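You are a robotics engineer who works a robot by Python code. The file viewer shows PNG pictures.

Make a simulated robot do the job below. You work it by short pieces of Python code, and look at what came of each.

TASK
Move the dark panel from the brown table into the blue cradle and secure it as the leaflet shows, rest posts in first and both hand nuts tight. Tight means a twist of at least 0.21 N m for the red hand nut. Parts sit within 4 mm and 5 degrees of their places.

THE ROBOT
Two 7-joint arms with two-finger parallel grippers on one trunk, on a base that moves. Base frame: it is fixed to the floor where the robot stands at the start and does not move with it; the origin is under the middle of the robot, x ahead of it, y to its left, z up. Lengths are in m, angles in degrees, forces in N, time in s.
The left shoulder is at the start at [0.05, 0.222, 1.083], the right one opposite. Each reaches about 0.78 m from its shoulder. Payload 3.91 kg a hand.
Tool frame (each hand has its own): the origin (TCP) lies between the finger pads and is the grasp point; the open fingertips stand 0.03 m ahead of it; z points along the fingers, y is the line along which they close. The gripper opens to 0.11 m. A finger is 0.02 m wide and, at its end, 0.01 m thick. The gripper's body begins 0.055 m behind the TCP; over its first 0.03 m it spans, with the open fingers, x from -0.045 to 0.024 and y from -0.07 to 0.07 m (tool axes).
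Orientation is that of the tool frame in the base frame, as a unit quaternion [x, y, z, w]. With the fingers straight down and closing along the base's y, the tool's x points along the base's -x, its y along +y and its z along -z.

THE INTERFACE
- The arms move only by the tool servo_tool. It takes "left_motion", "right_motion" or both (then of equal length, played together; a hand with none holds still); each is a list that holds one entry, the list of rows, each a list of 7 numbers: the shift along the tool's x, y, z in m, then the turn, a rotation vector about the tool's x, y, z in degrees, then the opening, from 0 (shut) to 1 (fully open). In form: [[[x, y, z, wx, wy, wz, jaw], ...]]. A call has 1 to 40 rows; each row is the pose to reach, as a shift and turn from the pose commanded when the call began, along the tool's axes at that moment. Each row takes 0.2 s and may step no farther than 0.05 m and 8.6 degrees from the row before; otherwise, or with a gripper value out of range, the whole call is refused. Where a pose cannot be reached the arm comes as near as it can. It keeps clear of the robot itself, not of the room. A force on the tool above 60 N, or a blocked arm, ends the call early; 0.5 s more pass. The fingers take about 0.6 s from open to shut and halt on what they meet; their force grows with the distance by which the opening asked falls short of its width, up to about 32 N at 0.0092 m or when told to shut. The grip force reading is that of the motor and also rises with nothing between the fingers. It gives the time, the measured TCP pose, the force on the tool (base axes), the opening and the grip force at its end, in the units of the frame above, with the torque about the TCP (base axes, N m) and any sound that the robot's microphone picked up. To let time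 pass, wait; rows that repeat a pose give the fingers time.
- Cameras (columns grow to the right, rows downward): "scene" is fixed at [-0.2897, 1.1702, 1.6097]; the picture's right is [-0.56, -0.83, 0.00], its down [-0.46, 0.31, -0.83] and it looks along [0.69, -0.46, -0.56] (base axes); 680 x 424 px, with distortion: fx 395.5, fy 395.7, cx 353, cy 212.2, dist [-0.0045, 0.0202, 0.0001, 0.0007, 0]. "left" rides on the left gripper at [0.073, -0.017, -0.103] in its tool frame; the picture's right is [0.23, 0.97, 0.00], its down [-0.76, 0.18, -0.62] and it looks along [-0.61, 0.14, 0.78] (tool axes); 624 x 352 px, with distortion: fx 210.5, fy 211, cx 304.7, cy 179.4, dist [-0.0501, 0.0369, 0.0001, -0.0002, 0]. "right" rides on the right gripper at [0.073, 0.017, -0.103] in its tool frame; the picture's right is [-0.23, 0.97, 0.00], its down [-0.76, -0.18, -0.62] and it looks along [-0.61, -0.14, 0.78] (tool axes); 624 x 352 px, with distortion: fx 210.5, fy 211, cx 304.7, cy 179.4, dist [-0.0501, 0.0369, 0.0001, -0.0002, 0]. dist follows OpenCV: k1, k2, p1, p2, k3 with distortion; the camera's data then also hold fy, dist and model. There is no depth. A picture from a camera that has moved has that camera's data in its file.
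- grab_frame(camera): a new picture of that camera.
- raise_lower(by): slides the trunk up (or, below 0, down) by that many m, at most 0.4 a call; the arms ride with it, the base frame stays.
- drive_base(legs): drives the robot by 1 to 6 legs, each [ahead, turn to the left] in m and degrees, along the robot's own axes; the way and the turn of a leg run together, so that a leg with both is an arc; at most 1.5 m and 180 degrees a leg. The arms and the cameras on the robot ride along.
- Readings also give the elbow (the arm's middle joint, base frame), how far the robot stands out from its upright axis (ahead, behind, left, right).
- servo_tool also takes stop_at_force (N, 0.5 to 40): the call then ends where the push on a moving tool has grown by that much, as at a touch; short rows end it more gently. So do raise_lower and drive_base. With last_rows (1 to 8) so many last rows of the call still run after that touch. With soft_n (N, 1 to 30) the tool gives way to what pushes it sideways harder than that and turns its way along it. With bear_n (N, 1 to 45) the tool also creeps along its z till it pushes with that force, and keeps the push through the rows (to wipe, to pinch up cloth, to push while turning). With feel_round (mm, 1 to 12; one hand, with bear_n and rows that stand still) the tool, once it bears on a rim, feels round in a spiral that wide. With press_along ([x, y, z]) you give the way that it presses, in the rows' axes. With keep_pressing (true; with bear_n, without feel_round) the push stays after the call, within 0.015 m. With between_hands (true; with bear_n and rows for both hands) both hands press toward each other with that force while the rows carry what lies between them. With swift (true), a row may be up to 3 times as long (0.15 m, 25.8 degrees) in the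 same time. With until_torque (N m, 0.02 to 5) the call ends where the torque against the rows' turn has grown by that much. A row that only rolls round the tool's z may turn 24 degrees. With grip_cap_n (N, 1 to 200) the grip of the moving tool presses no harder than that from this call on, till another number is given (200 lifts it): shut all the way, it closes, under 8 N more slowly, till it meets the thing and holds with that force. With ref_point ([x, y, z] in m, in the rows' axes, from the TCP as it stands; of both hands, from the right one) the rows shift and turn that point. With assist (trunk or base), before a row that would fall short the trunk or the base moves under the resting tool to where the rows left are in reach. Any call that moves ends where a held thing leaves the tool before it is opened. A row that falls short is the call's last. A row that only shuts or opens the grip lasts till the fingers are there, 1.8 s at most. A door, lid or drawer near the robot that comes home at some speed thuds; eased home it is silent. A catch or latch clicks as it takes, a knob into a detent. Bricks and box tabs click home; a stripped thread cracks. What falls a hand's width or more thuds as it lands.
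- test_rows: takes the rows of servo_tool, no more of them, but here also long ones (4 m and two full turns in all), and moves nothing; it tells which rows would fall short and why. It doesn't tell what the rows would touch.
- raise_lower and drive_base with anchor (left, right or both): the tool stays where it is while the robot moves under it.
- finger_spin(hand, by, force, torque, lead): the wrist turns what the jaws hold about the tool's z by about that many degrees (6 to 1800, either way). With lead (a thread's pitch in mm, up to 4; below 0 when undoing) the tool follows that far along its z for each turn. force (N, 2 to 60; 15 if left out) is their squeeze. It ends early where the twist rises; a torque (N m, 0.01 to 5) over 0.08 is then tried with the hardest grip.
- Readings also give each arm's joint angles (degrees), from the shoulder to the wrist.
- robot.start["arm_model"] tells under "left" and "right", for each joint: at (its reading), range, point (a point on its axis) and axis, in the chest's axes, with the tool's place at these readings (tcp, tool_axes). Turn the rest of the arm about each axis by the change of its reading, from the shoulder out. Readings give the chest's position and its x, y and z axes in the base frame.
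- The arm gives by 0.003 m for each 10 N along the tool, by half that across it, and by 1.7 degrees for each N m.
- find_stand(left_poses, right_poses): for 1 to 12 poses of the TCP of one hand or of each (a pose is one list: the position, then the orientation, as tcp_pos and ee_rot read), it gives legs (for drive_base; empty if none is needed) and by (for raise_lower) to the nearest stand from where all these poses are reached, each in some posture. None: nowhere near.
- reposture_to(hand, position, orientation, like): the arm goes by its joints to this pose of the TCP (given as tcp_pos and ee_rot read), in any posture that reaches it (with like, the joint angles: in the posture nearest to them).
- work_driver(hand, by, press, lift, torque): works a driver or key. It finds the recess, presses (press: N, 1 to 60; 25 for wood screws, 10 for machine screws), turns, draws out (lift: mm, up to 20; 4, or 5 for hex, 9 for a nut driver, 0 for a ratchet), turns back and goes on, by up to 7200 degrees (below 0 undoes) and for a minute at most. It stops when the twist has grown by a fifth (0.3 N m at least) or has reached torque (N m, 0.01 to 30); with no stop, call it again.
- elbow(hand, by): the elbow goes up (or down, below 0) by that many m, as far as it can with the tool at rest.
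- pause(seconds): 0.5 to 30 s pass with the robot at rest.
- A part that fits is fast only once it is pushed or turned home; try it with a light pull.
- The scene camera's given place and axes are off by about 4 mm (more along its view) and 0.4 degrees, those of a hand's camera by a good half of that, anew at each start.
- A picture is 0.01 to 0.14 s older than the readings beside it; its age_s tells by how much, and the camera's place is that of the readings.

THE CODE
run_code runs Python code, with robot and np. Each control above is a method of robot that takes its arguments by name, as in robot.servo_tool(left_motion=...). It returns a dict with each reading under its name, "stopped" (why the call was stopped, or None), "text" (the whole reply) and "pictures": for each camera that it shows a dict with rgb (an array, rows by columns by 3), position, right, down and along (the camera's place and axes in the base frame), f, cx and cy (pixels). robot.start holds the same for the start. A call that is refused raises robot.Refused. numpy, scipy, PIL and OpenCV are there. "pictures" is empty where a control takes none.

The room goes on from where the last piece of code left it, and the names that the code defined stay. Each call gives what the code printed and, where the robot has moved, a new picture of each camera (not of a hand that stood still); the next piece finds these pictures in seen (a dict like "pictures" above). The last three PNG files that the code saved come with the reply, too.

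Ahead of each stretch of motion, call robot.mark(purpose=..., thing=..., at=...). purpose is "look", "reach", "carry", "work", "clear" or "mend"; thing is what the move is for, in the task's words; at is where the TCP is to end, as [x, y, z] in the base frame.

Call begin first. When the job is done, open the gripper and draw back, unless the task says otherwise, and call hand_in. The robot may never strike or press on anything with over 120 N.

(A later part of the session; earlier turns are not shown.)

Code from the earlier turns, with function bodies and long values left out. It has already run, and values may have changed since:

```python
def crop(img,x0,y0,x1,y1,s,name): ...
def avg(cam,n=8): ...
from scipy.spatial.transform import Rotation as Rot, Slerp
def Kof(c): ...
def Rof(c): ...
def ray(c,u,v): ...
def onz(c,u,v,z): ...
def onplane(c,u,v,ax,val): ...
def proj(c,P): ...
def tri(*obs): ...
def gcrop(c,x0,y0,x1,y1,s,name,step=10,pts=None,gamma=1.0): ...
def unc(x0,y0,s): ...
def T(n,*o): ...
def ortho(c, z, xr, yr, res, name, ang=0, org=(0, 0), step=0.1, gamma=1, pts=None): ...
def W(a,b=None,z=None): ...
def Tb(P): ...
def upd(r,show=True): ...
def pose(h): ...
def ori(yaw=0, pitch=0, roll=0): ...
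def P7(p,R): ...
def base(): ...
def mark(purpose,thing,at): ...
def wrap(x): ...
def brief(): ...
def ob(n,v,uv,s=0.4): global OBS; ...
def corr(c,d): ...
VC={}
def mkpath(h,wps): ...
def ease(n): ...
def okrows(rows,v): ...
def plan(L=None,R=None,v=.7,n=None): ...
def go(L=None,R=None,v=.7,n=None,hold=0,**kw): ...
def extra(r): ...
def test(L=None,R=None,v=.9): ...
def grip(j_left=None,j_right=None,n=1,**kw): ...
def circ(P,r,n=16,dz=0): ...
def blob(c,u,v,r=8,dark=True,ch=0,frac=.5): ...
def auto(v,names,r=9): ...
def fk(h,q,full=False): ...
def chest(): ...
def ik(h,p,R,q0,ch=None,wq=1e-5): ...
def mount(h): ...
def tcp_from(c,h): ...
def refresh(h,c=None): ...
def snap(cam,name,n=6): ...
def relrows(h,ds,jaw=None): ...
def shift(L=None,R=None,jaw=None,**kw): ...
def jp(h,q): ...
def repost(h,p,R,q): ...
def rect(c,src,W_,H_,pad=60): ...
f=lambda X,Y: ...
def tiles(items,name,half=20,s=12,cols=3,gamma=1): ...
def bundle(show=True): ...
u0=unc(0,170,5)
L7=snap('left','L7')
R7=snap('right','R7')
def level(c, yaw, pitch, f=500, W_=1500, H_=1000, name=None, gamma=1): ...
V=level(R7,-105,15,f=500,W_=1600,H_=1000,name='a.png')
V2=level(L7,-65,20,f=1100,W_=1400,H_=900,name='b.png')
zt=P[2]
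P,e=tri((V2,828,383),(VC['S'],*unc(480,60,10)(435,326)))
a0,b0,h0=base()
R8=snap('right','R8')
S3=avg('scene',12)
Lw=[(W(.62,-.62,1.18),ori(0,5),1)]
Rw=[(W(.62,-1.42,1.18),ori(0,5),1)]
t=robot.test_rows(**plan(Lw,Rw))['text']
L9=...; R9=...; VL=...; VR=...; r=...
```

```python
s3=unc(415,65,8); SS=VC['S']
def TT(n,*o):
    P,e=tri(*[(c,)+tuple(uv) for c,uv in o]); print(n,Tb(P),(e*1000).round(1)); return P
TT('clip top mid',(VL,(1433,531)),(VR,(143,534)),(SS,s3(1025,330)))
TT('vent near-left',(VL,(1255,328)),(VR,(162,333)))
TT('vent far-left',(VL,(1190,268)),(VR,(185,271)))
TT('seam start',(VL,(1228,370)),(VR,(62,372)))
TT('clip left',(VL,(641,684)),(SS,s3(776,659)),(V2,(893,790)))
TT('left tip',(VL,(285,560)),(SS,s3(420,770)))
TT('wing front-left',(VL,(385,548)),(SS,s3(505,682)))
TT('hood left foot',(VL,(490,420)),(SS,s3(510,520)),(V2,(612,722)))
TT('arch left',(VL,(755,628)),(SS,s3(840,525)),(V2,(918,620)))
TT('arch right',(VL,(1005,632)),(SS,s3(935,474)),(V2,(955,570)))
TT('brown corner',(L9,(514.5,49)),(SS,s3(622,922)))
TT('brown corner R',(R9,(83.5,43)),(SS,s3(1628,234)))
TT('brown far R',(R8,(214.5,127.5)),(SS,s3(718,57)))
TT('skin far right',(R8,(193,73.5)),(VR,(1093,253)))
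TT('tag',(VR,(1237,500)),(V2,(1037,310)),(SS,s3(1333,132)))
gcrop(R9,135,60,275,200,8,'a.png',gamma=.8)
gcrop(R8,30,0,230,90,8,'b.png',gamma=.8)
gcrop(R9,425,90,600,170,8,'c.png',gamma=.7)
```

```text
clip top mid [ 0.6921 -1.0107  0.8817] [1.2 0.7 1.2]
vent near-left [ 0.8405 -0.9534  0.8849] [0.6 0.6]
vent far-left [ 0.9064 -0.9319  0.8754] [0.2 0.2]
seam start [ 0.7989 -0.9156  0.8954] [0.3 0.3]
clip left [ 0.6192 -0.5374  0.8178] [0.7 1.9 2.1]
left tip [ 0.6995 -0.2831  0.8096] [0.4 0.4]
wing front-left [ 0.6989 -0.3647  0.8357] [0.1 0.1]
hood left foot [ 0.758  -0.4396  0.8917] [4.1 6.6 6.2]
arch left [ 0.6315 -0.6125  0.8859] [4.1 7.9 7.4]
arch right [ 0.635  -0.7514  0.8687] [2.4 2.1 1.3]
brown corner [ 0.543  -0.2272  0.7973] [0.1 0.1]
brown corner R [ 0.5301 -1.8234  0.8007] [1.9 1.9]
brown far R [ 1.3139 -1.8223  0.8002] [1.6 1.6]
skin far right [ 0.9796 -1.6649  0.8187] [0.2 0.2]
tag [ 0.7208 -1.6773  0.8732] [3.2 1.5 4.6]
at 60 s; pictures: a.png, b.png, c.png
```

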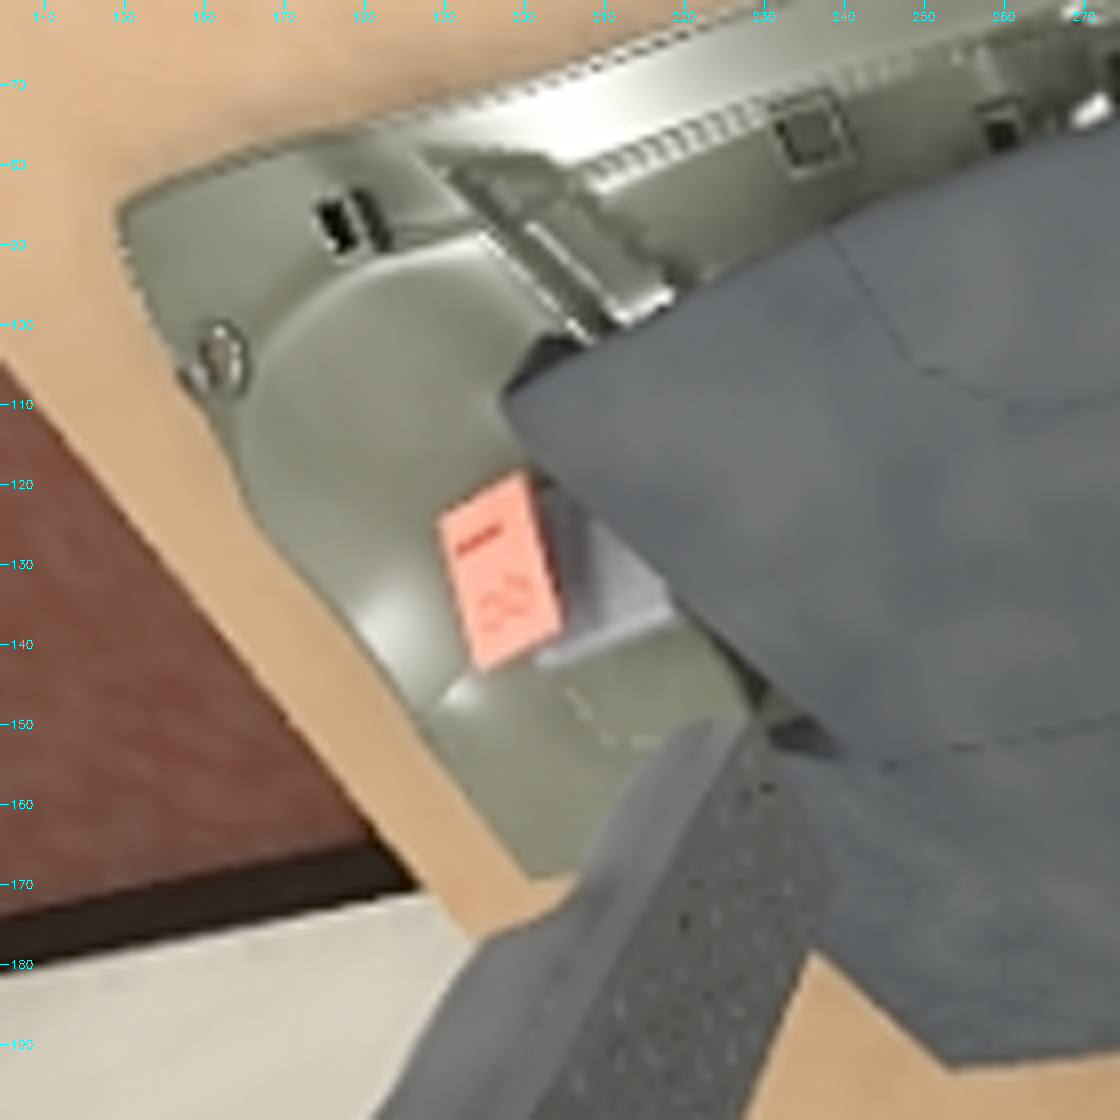

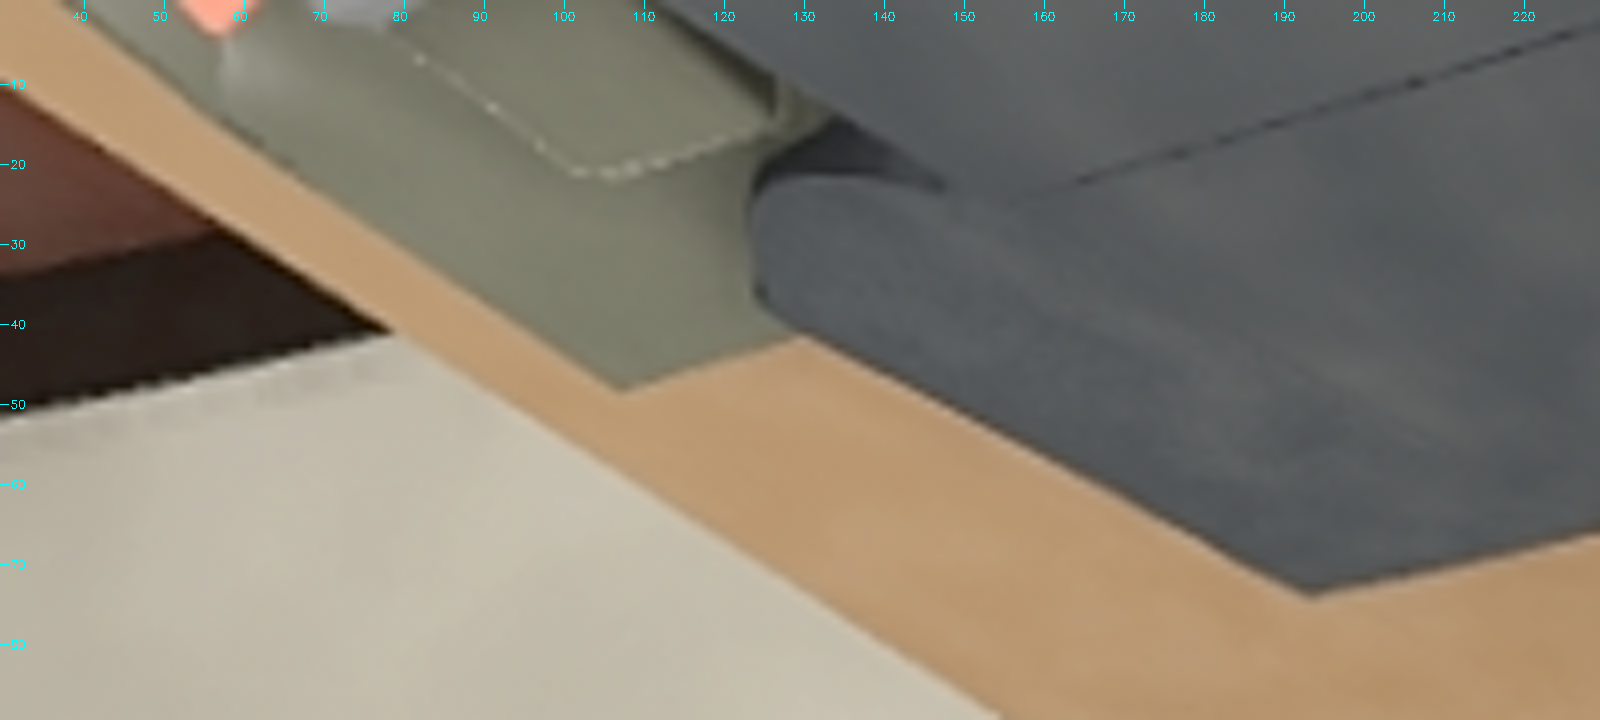

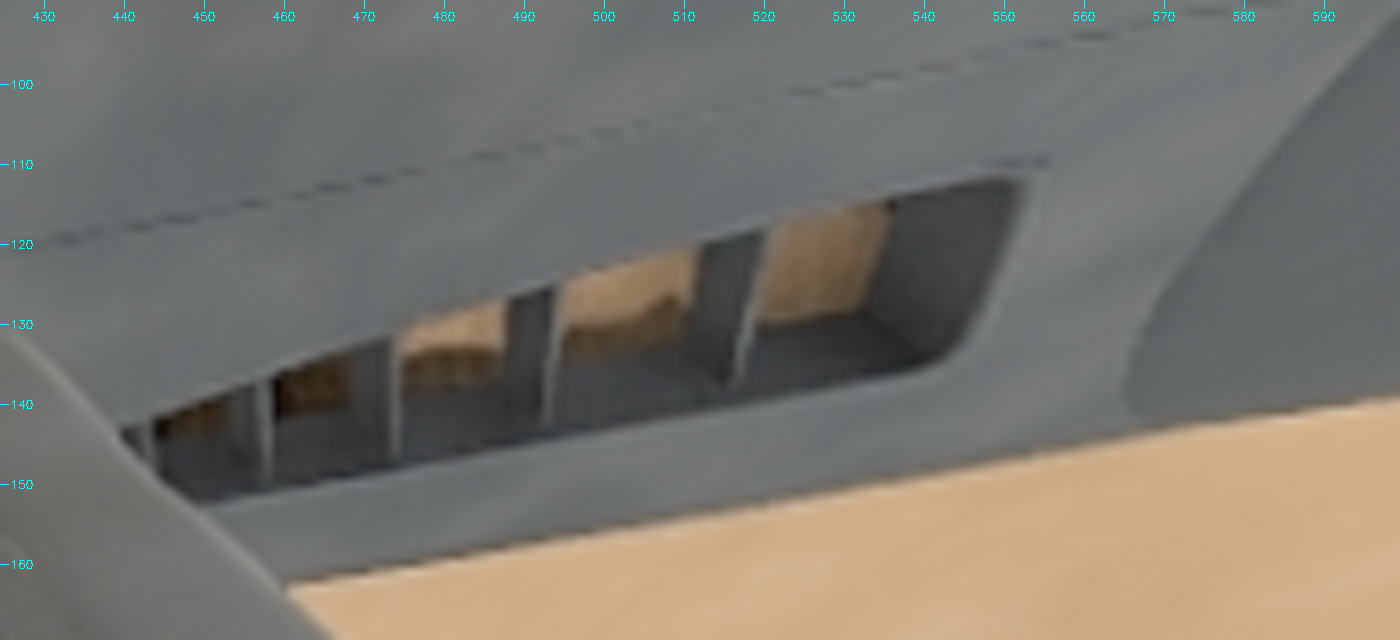

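```python
def curve_tri(c1,pts1,c2,pts2):
    pts2=np.array(pts2,float); s=np.linspace(0,len(pts2)-1,300); d=np.stack([np.interp(s,range(len(pts2)),pts2[:,i]) for i in(0,1)],1)
    out=[]
    for p in pts1:
        rs=[tri((c1,*p),(c2,*q)) for q in d]; i=np.argmin([r[1][0] for r in rs]); out.append(rs[i][0]); print(Tb(rs[i][0]),round(rs[i][1][0]*1000,1),d[i].round())
    return np.array(out)
lipL=[(490,392),(520,384),(600,374),(700,371),(800,372),(900,376),(985,381),(1080,388),(1180,400),(1228,410)]
print('lip from scene'); curve_tri(SS,[s3(*p) for p in[(560,420),(600,370),(650,322),(700,285),(760,252),(820,235)]],VL,lipL)
print('lip from L7'); curve_tri(V2,[(630,650),(655,585),(690,520),(740,462),(800,420),(840,402)],VL,lipL)
ua=unc(135,60,8); ub=unc(30,0,8)
TT('tag far right',(R9,ua(481,674)),(R8,ub(218,38)))
TT('bracket top right',(R9,ua(545,665)),(R8,ub(350,26)))
TT('carrier far right',(R9,ua(532,880)),(R8,ub(622,392)))
TT('notch',(R9,ua(845,755)),(R8,ub(948,190)))
TT('skin front right',(R9,ua(500,395)),(SS,s3(1392,162)),(V2,(1072,325)))
TT('clip right',(R9,ua(338,225)),(SS,s3(1438,213)))
for uv in[(600,234),(900,226),(1300,229)]: print([Tb(onz(VL,*uv,z)) for z in(.82,.85)])
for uv in[(100,230),(600,235),(945,241)]: print([Tb(onz(VR,*uv,z)) for z in(.82,.85)])
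print('R8 far edge',[Tb(onz(R8,380,27.5,z)) for z in(.80,.82,.85)])
gcrop(L9,410,130,530,270,8,'a.png')
V3=level(R7,-48,22,f=1100,W_=1500,H_=800,name='b.png',gamma=.7)
```

```text
lip from scene
[ 0.7736 -0.524   0.9277] 0.0 [614. 374.]
[ 0.7379 -0.491   0.9743] 1.9 [520. 384.]
[ 0.7199 -0.5044  1.0029] 2.6 [520. 384.]
[ 0.7024 -0.5165  1.0266] 1.0 [520. 384.]
[ 0.7082 -0.598   1.0261] 0.0 [713. 371.]
[ 0.7126 -0.6875  1.015 ] 0.0 [918. 377.]
lip from L7
[ 0.8649 -0.6479  0.7949] 0.1 [815. 373.]
[ 0.7717 -0.5165  0.9325] 1.3 [599. 374.]
[ 0.7498 -0.529   0.9724] 5.6 [599. 374.]
[ 0.7235 -0.5423  1.0102] 5.0 [599. 374.]
[ 0.6849 -0.526   1.0503] 0.0 [513. 386.]
[ 0.7178 -0.7034  1.0057] 0.0 [948. 379.]
tag far right [ 0.7436 -1.702   0.8704] [0.8 0.8]
bracket top right [ 0.7542 -1.6931  0.8548] [0. 0.]
carrier far right [ 0.8471 -1.7651  0.827 ] [0.1 0.1]
notch [ 0.8086 -1.6228  0.8509] [0.1 0.1]
skin front right [ 0.6688 -1.6528  0.8642] [4.1 2.1 6. ]
clip right [ 0.6349 -1.6926  0.8242] [0.6 0.6]
[array([ 0.998 , -0.4558,  0.82  ]), array([ 0.9677, -0.4676,  0.85  ])]
[array([ 1.008 , -0.7257,  0.82  ]), array([ 0.977 , -0.7197,  0.85  ])]
[array([ 1.0043, -1.0862,  0.82  ]), array([ 0.9735, -1.0563,  0.85  ])]
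[array([ 1.007 , -0.7664,  0.82  ]), array([ 0.9764, -0.8081,  0.85  ])]
[array([ 1.0008, -1.2226,  0.82  ]), array([ 0.9705, -1.2344,  0.85  ])]
[array([ 0.9933, -1.5342,  0.82  ]), array([ 0.9635, -1.5257,  0.85  ])]
R8 far edge [array([ 1.028 , -1.1552,  0.8   ]), array([ 1.0055, -1.1631,  0.82  ]), array([ 0.9718, -1.1749,  0.85  ])]
at 60 s; pictures: a.png, b.png
```

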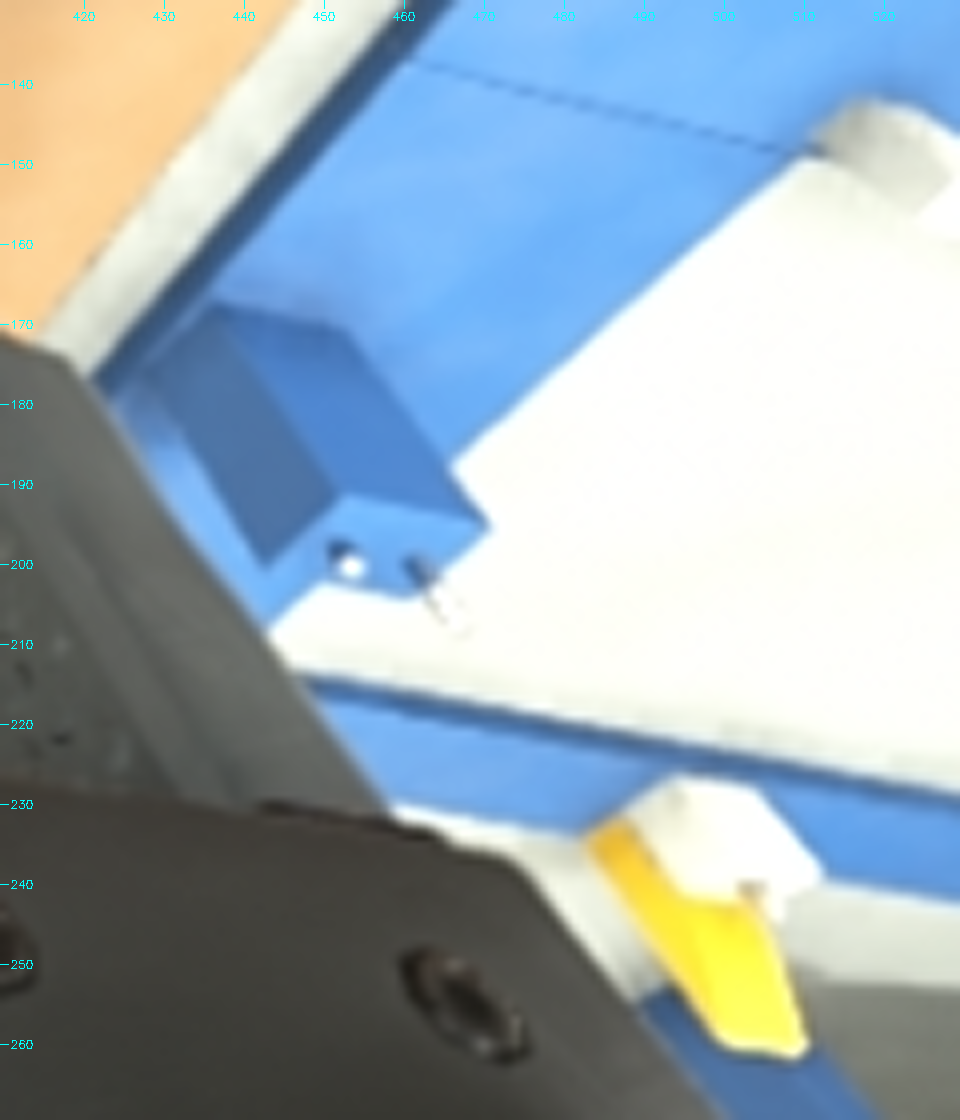

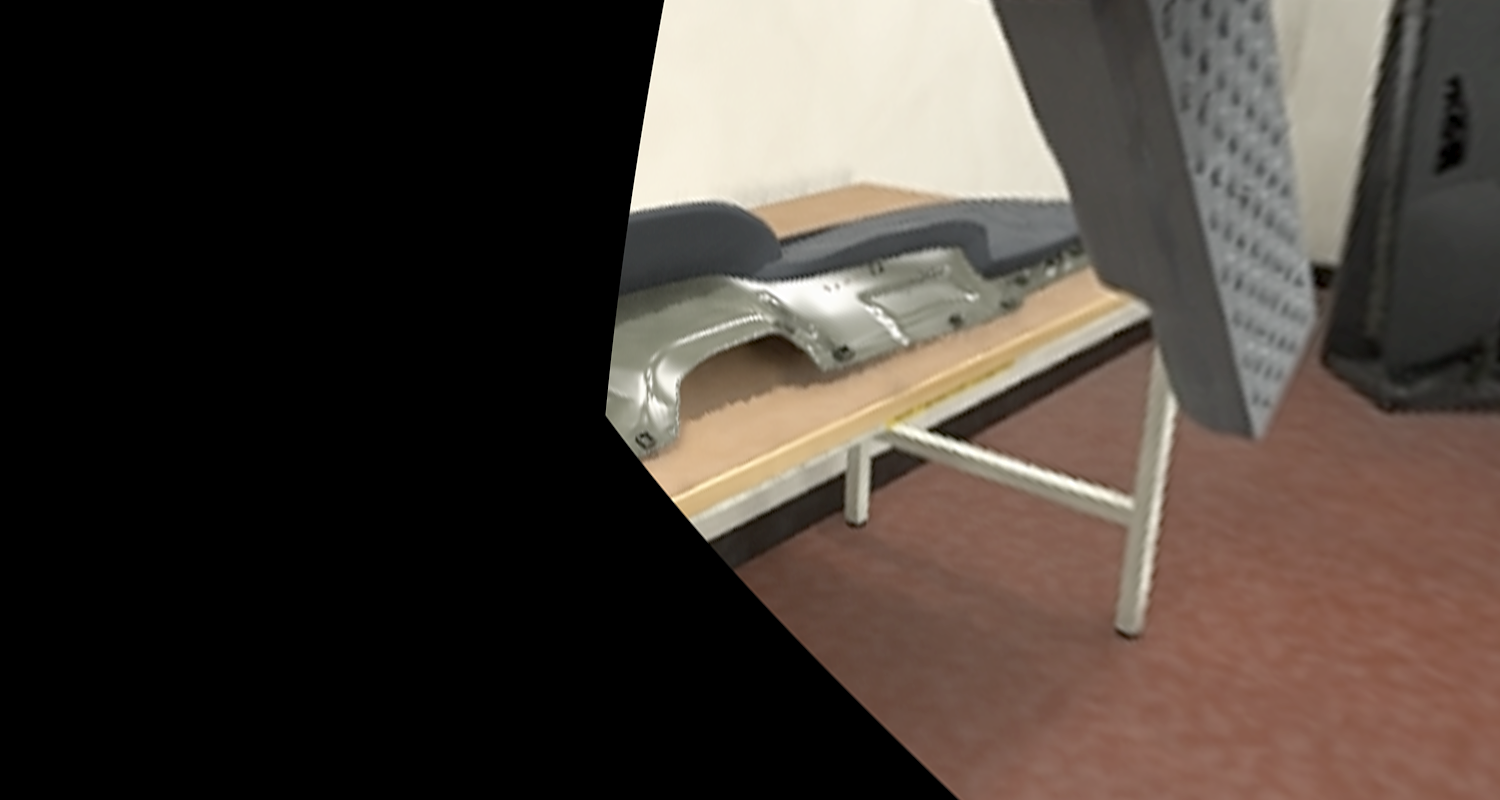

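```python
ua9=unc(410,130,8)
ob('studRbase','L9',ua9(412,563));ob('dowRbase','L9',ua9(339,549));ob('twR','L9',ua9(492,526));ob('pinRbase','L9',ua9(752,887),.7);ob('bR1','L9',ua9(823,872),.6)
print('lip top from R7'); curve_tri(V3,[(640,209),(680,204),(715,202)],VL,[(490,375),(600,358),(800,355),(1000,362),(1200,385)])
for n,uv,y in[('knee',(505,330),.17),('pelvis front',(602,291),.12),('chest front low',(636,240),.12),('hip',(616,330),.18)]: print(n,onplane(VC['S'],*uv,1,y))
def oriL(yaw=0,pitch=75,spin=90): return ori(yaw,pitch)*Rot.from_euler('z',spin,degrees=True)
Lw=[(W(.53,-.67,1.0),oriL(0,70),.7)];Rw=[(W(.80,-1.33,1.14),ori(0,15),1)]
t=robot.test_rows(**plan(Lw,Rw))['text'];print(t)
if 'every row' in t:
    mark('reach','dark panel',W(.76,-.67,.96))
    r=go(Lw,Rw)
    L10=snap('left','L10',10); R10=snap('right','R10',10)
    VL2=level(L10,-20,20,f=800,W_=1200,H_=1000,name='a.png'); VR2=level(R10,0,55,f=700,W_=1700,H_=800,name='b.png',gamma=.8)
```

```text
lip top from R7
[ 0.731  -0.6408  1.006 ] 0.1 [812. 355.]
[ 0.7311 -0.6981  1.0022] 0.1 [932. 360.]
[ 0.7313 -0.752   0.996 ] 0.0 [1042.  367.]
knee [0.1916 0.17   0.4415]
pelvis front [-0.014   0.12    0.7853]
chest front low [-0.0307  0.12    0.9814]
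hip [-0.0984  0.18    0.7435]
every row is in reach
>> left joints allow a turn about the tool's z of: [200.0, -160.0]
>> right joints allow a turn about the tool's z of: [340.0, 0.0]
left T [ 0.5299 -0.6687  1.0003] yaw,pitch,roll [-89.8   0.4  69.9] F [-0.7 -1.3 -0.1] M [-0.02  0.01 -0.05] w 0.0774 g 0.1 q [81.5, 103.6, -128.5, 138.9, -40.0, -43.1, 23.4]
right T [ 0.7987 -1.3298  1.1392] yaw,pitch,roll [ 0.1 15.1  0. ] F [-0.1  0.2  0.3] M [-0.04  0.02  0.01] w 0.1079 g 0.1 q [98.8, 29.8, -86.7, 45.4, -93.5, 86.2, -165.9]
base [ 0.1662 -1.0182 -1.563 ] odo [0.3542, -0.9676, 9.5] chest z 1.2268 clock 64.1 stopped None out [0.67, 0.293, 0.583, 0.41]
at 64 s; pictures: scene, right, left, a.png, b.png
```

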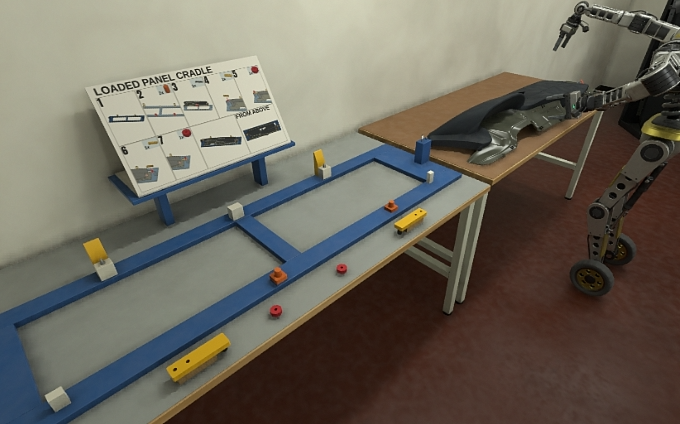

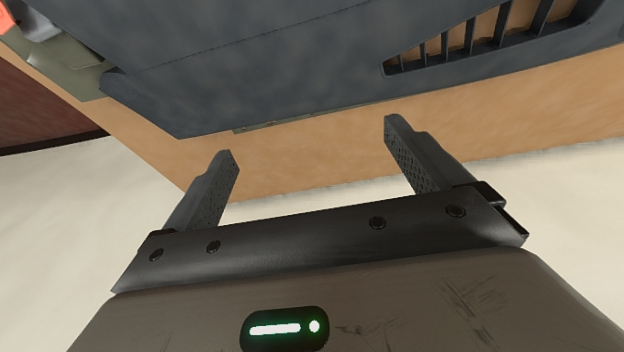

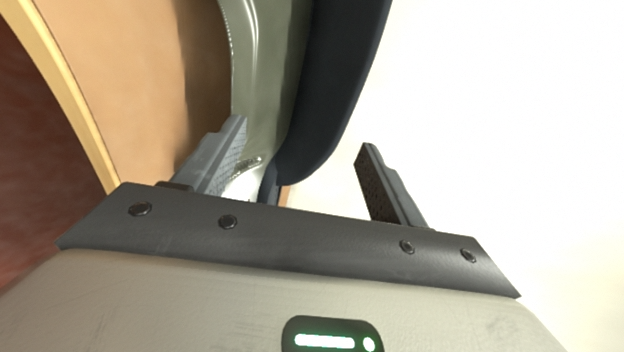

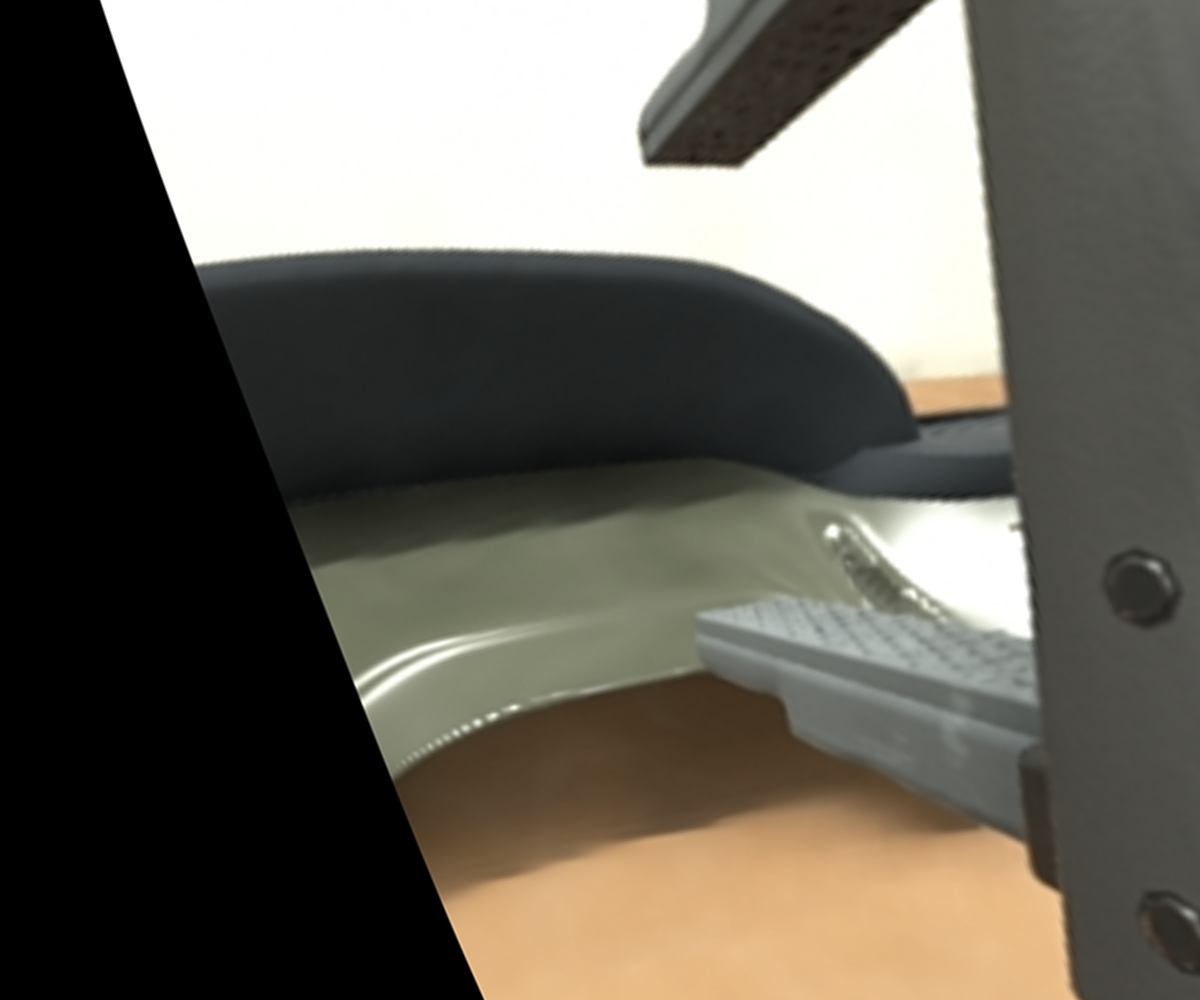

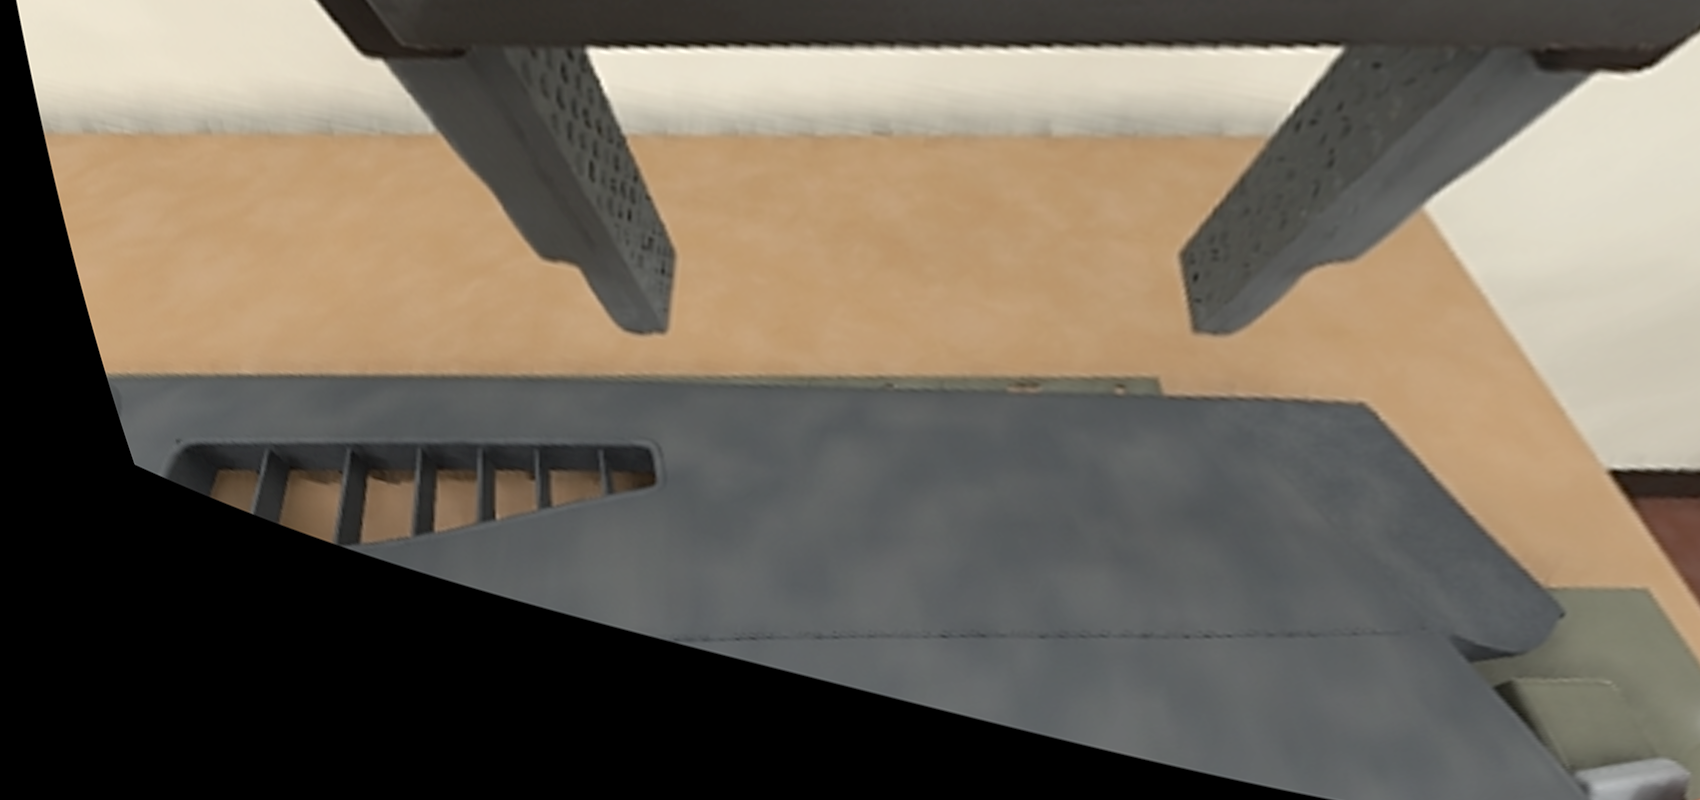

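```python
print('lip top'); curve_tri(VL2,[(250,260),(400,249),(550,251),(680,261)],VL,[(490,372),(600,354),(800,351),(1000,358),(1200,382)])
print('lip under'); curve_tri(VL2,[(250,285),(400,272),(550,272),(680,280)],VL,lipL)
print('arch'); curve_tri(VL2,[(450,738),(520,712),(600,694),(690,672)],VL,[(700,700),(750,632),(800,625),(900,624),(1005,632),(1060,695)])
a0,b0,h0=base()
mark('reach','dark panel',W(.76,-.67,.96))
r=upd(robot.drive_base(legs=[[.135,float(-.4-h0)]]),False); extra(r); brief()
L11=snap('left','L11',10); R11=snap('right','R11',10)
VL3=level(L11,-20,20,f=700,W_=1200,H_=900,name='a.png',gamma=.55); VR3=level(R11,0,62,f=800,W_=1900,H_=500,name='b.png',gamma=.8)
```

```text
lip top
[ 0.7341 -0.5837  1.0038] 0.0 [692. 353.]
[ 0.7329 -0.6333  1.0066] 0.1 [796. 351.]
[ 0.7317 -0.6878  1.0051] 0.3 [911. 355.]
[ 0.7317 -0.7418  1.0005] 0.1 [1023.  361.]
lip under
[ 0.7287 -0.5831  0.9961] 0.3 [692. 371.]
[ 0.726  -0.6314  0.9993] 0.3 [791. 372.]
[ 0.7244 -0.6859  0.9981] 0.2 [907. 376.]
[ 0.7232 -0.7382  0.9939] 0.1 [1016.  383.]
arch
[ 0.6403 -0.6255  0.8669] 0.1 [783. 627.]
[ 0.6409 -0.648   0.8706] 0.1 [822. 625.]
[ 0.6411 -0.6752  0.8709] 0.1 [871. 624.]
[ 0.6395 -0.7067  0.8734] 0.0 [927. 626.]
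left T [ 0.6568 -0.6643  1.0013] yaw,pitch,roll [-89.   -0.1  69.8] F [0.2 0.6 0.3] M [ 0.01 -0.    0.02] w 0.0774 g 0.0 q [81.4, 103.5, -128.4, 139.1, -39.8, -43.3, 23.1]
right T [ 0.9419 -1.3188  1.1396] yaw,pitch,roll [ 1.2 15.1  0.1] F [0.5 0.6 0.2] M [ 0.02 -0.01 -0.02] w 0.1079 g 0.0 q [98.9, 29.9, -86.7, 45.6, -93.5, 86.2, -165.8]
base [ 0.3007 -1.0199 -0.3177] odo [0.4885, -0.9496, 10.4] chest z 1.2268 clock 65.7 stopped None out [0.67, 0.293, 0.583, 0.41]
at 66 s; pictures: scene, right, left, a.png, b.png
```

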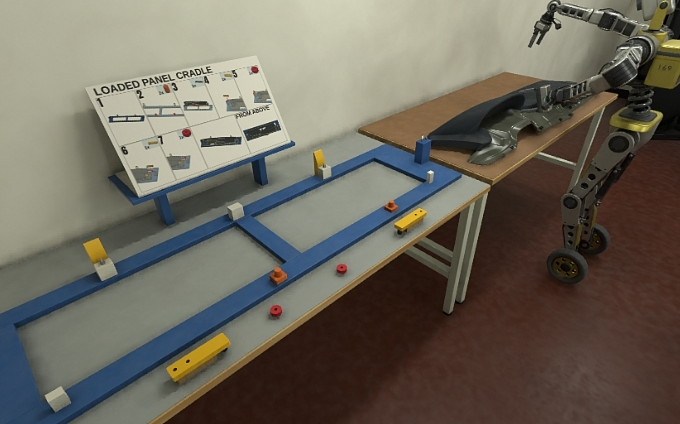

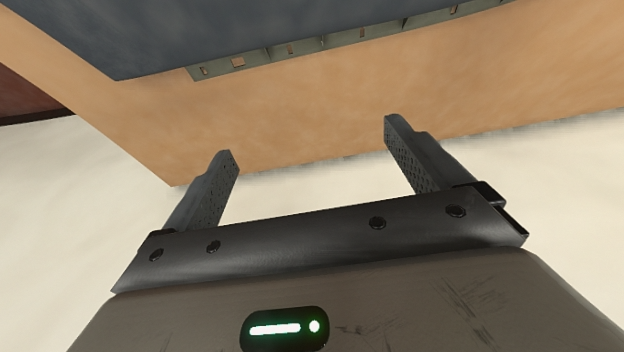

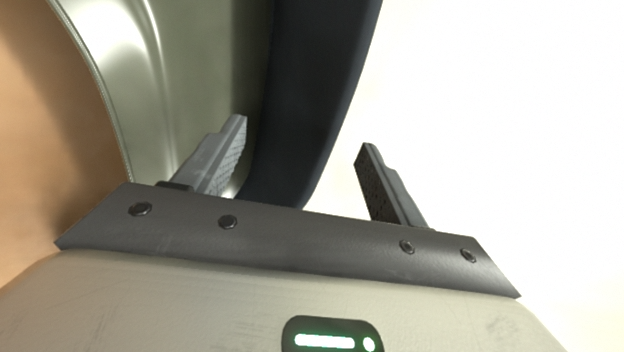

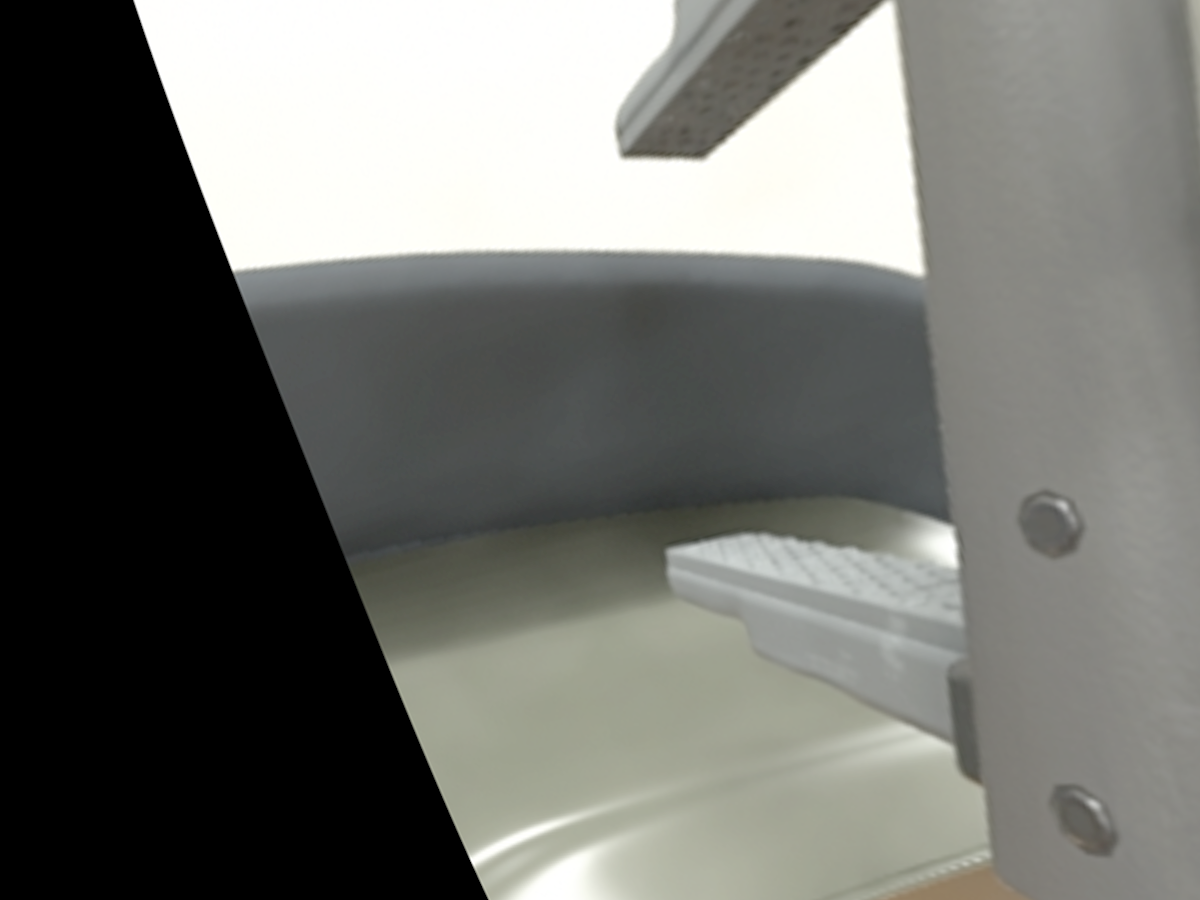

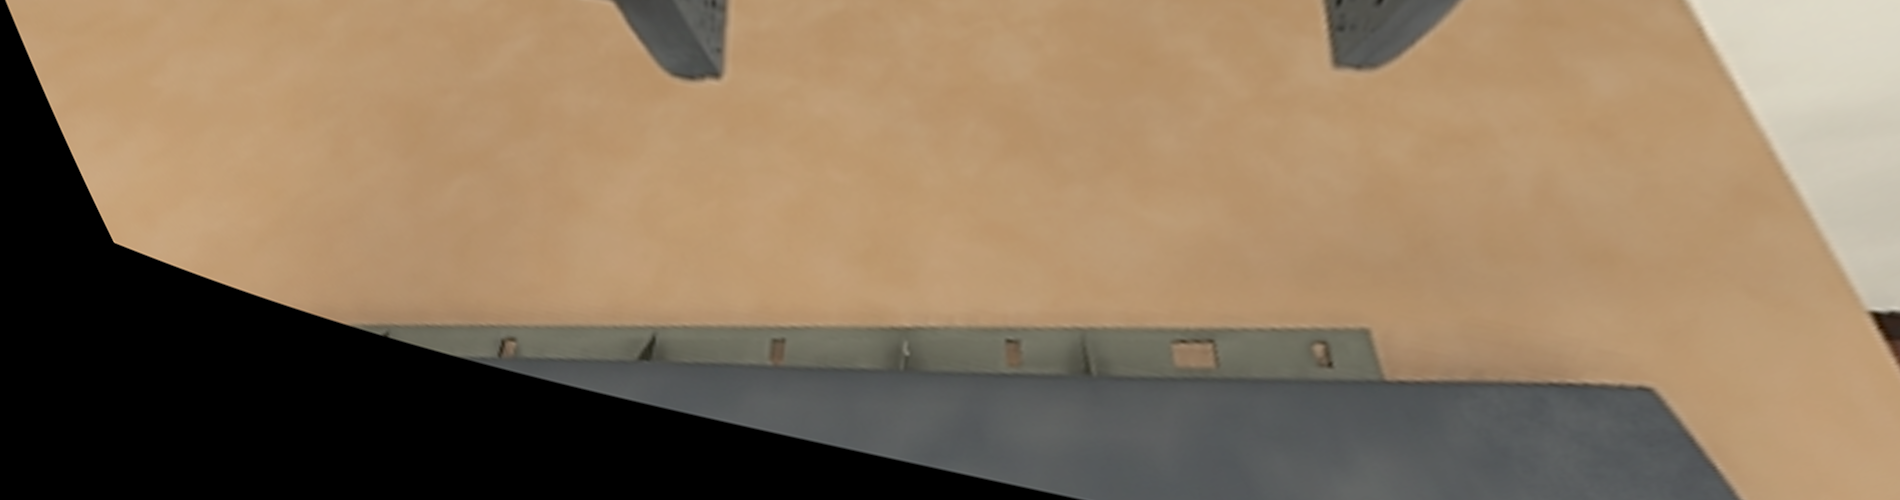

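```python
gcrop(R11,175,35,305,95,12,'a.png',step=5,gamma=.8)
gcrop(R10,370,0,610,85,7,'b.png',gamma=.6)
gcrop(L9,0,100,170,160,10,'c.png',gamma=.6)
print('carrier back under hood'); curve_tri(VL3,[(400,547),(520,529),(650,513),(760,501)],VL2,[(290,503),(400,486),(550,470),(700,459)])
```

```text
carrier back under hood
[ 0.8119 -0.6061  0.8912] 0.1 [343. 495.]
[ 0.8024 -0.6517  0.8956] 0.0 [441. 482.]
[ 0.7923 -0.7035  0.8988] 0.1 [549. 470.]
[ 0.7881 -0.7525  0.8984] 0.1 [644. 463.]
at 66 s; pictures: a.png, b.png, c.png
```

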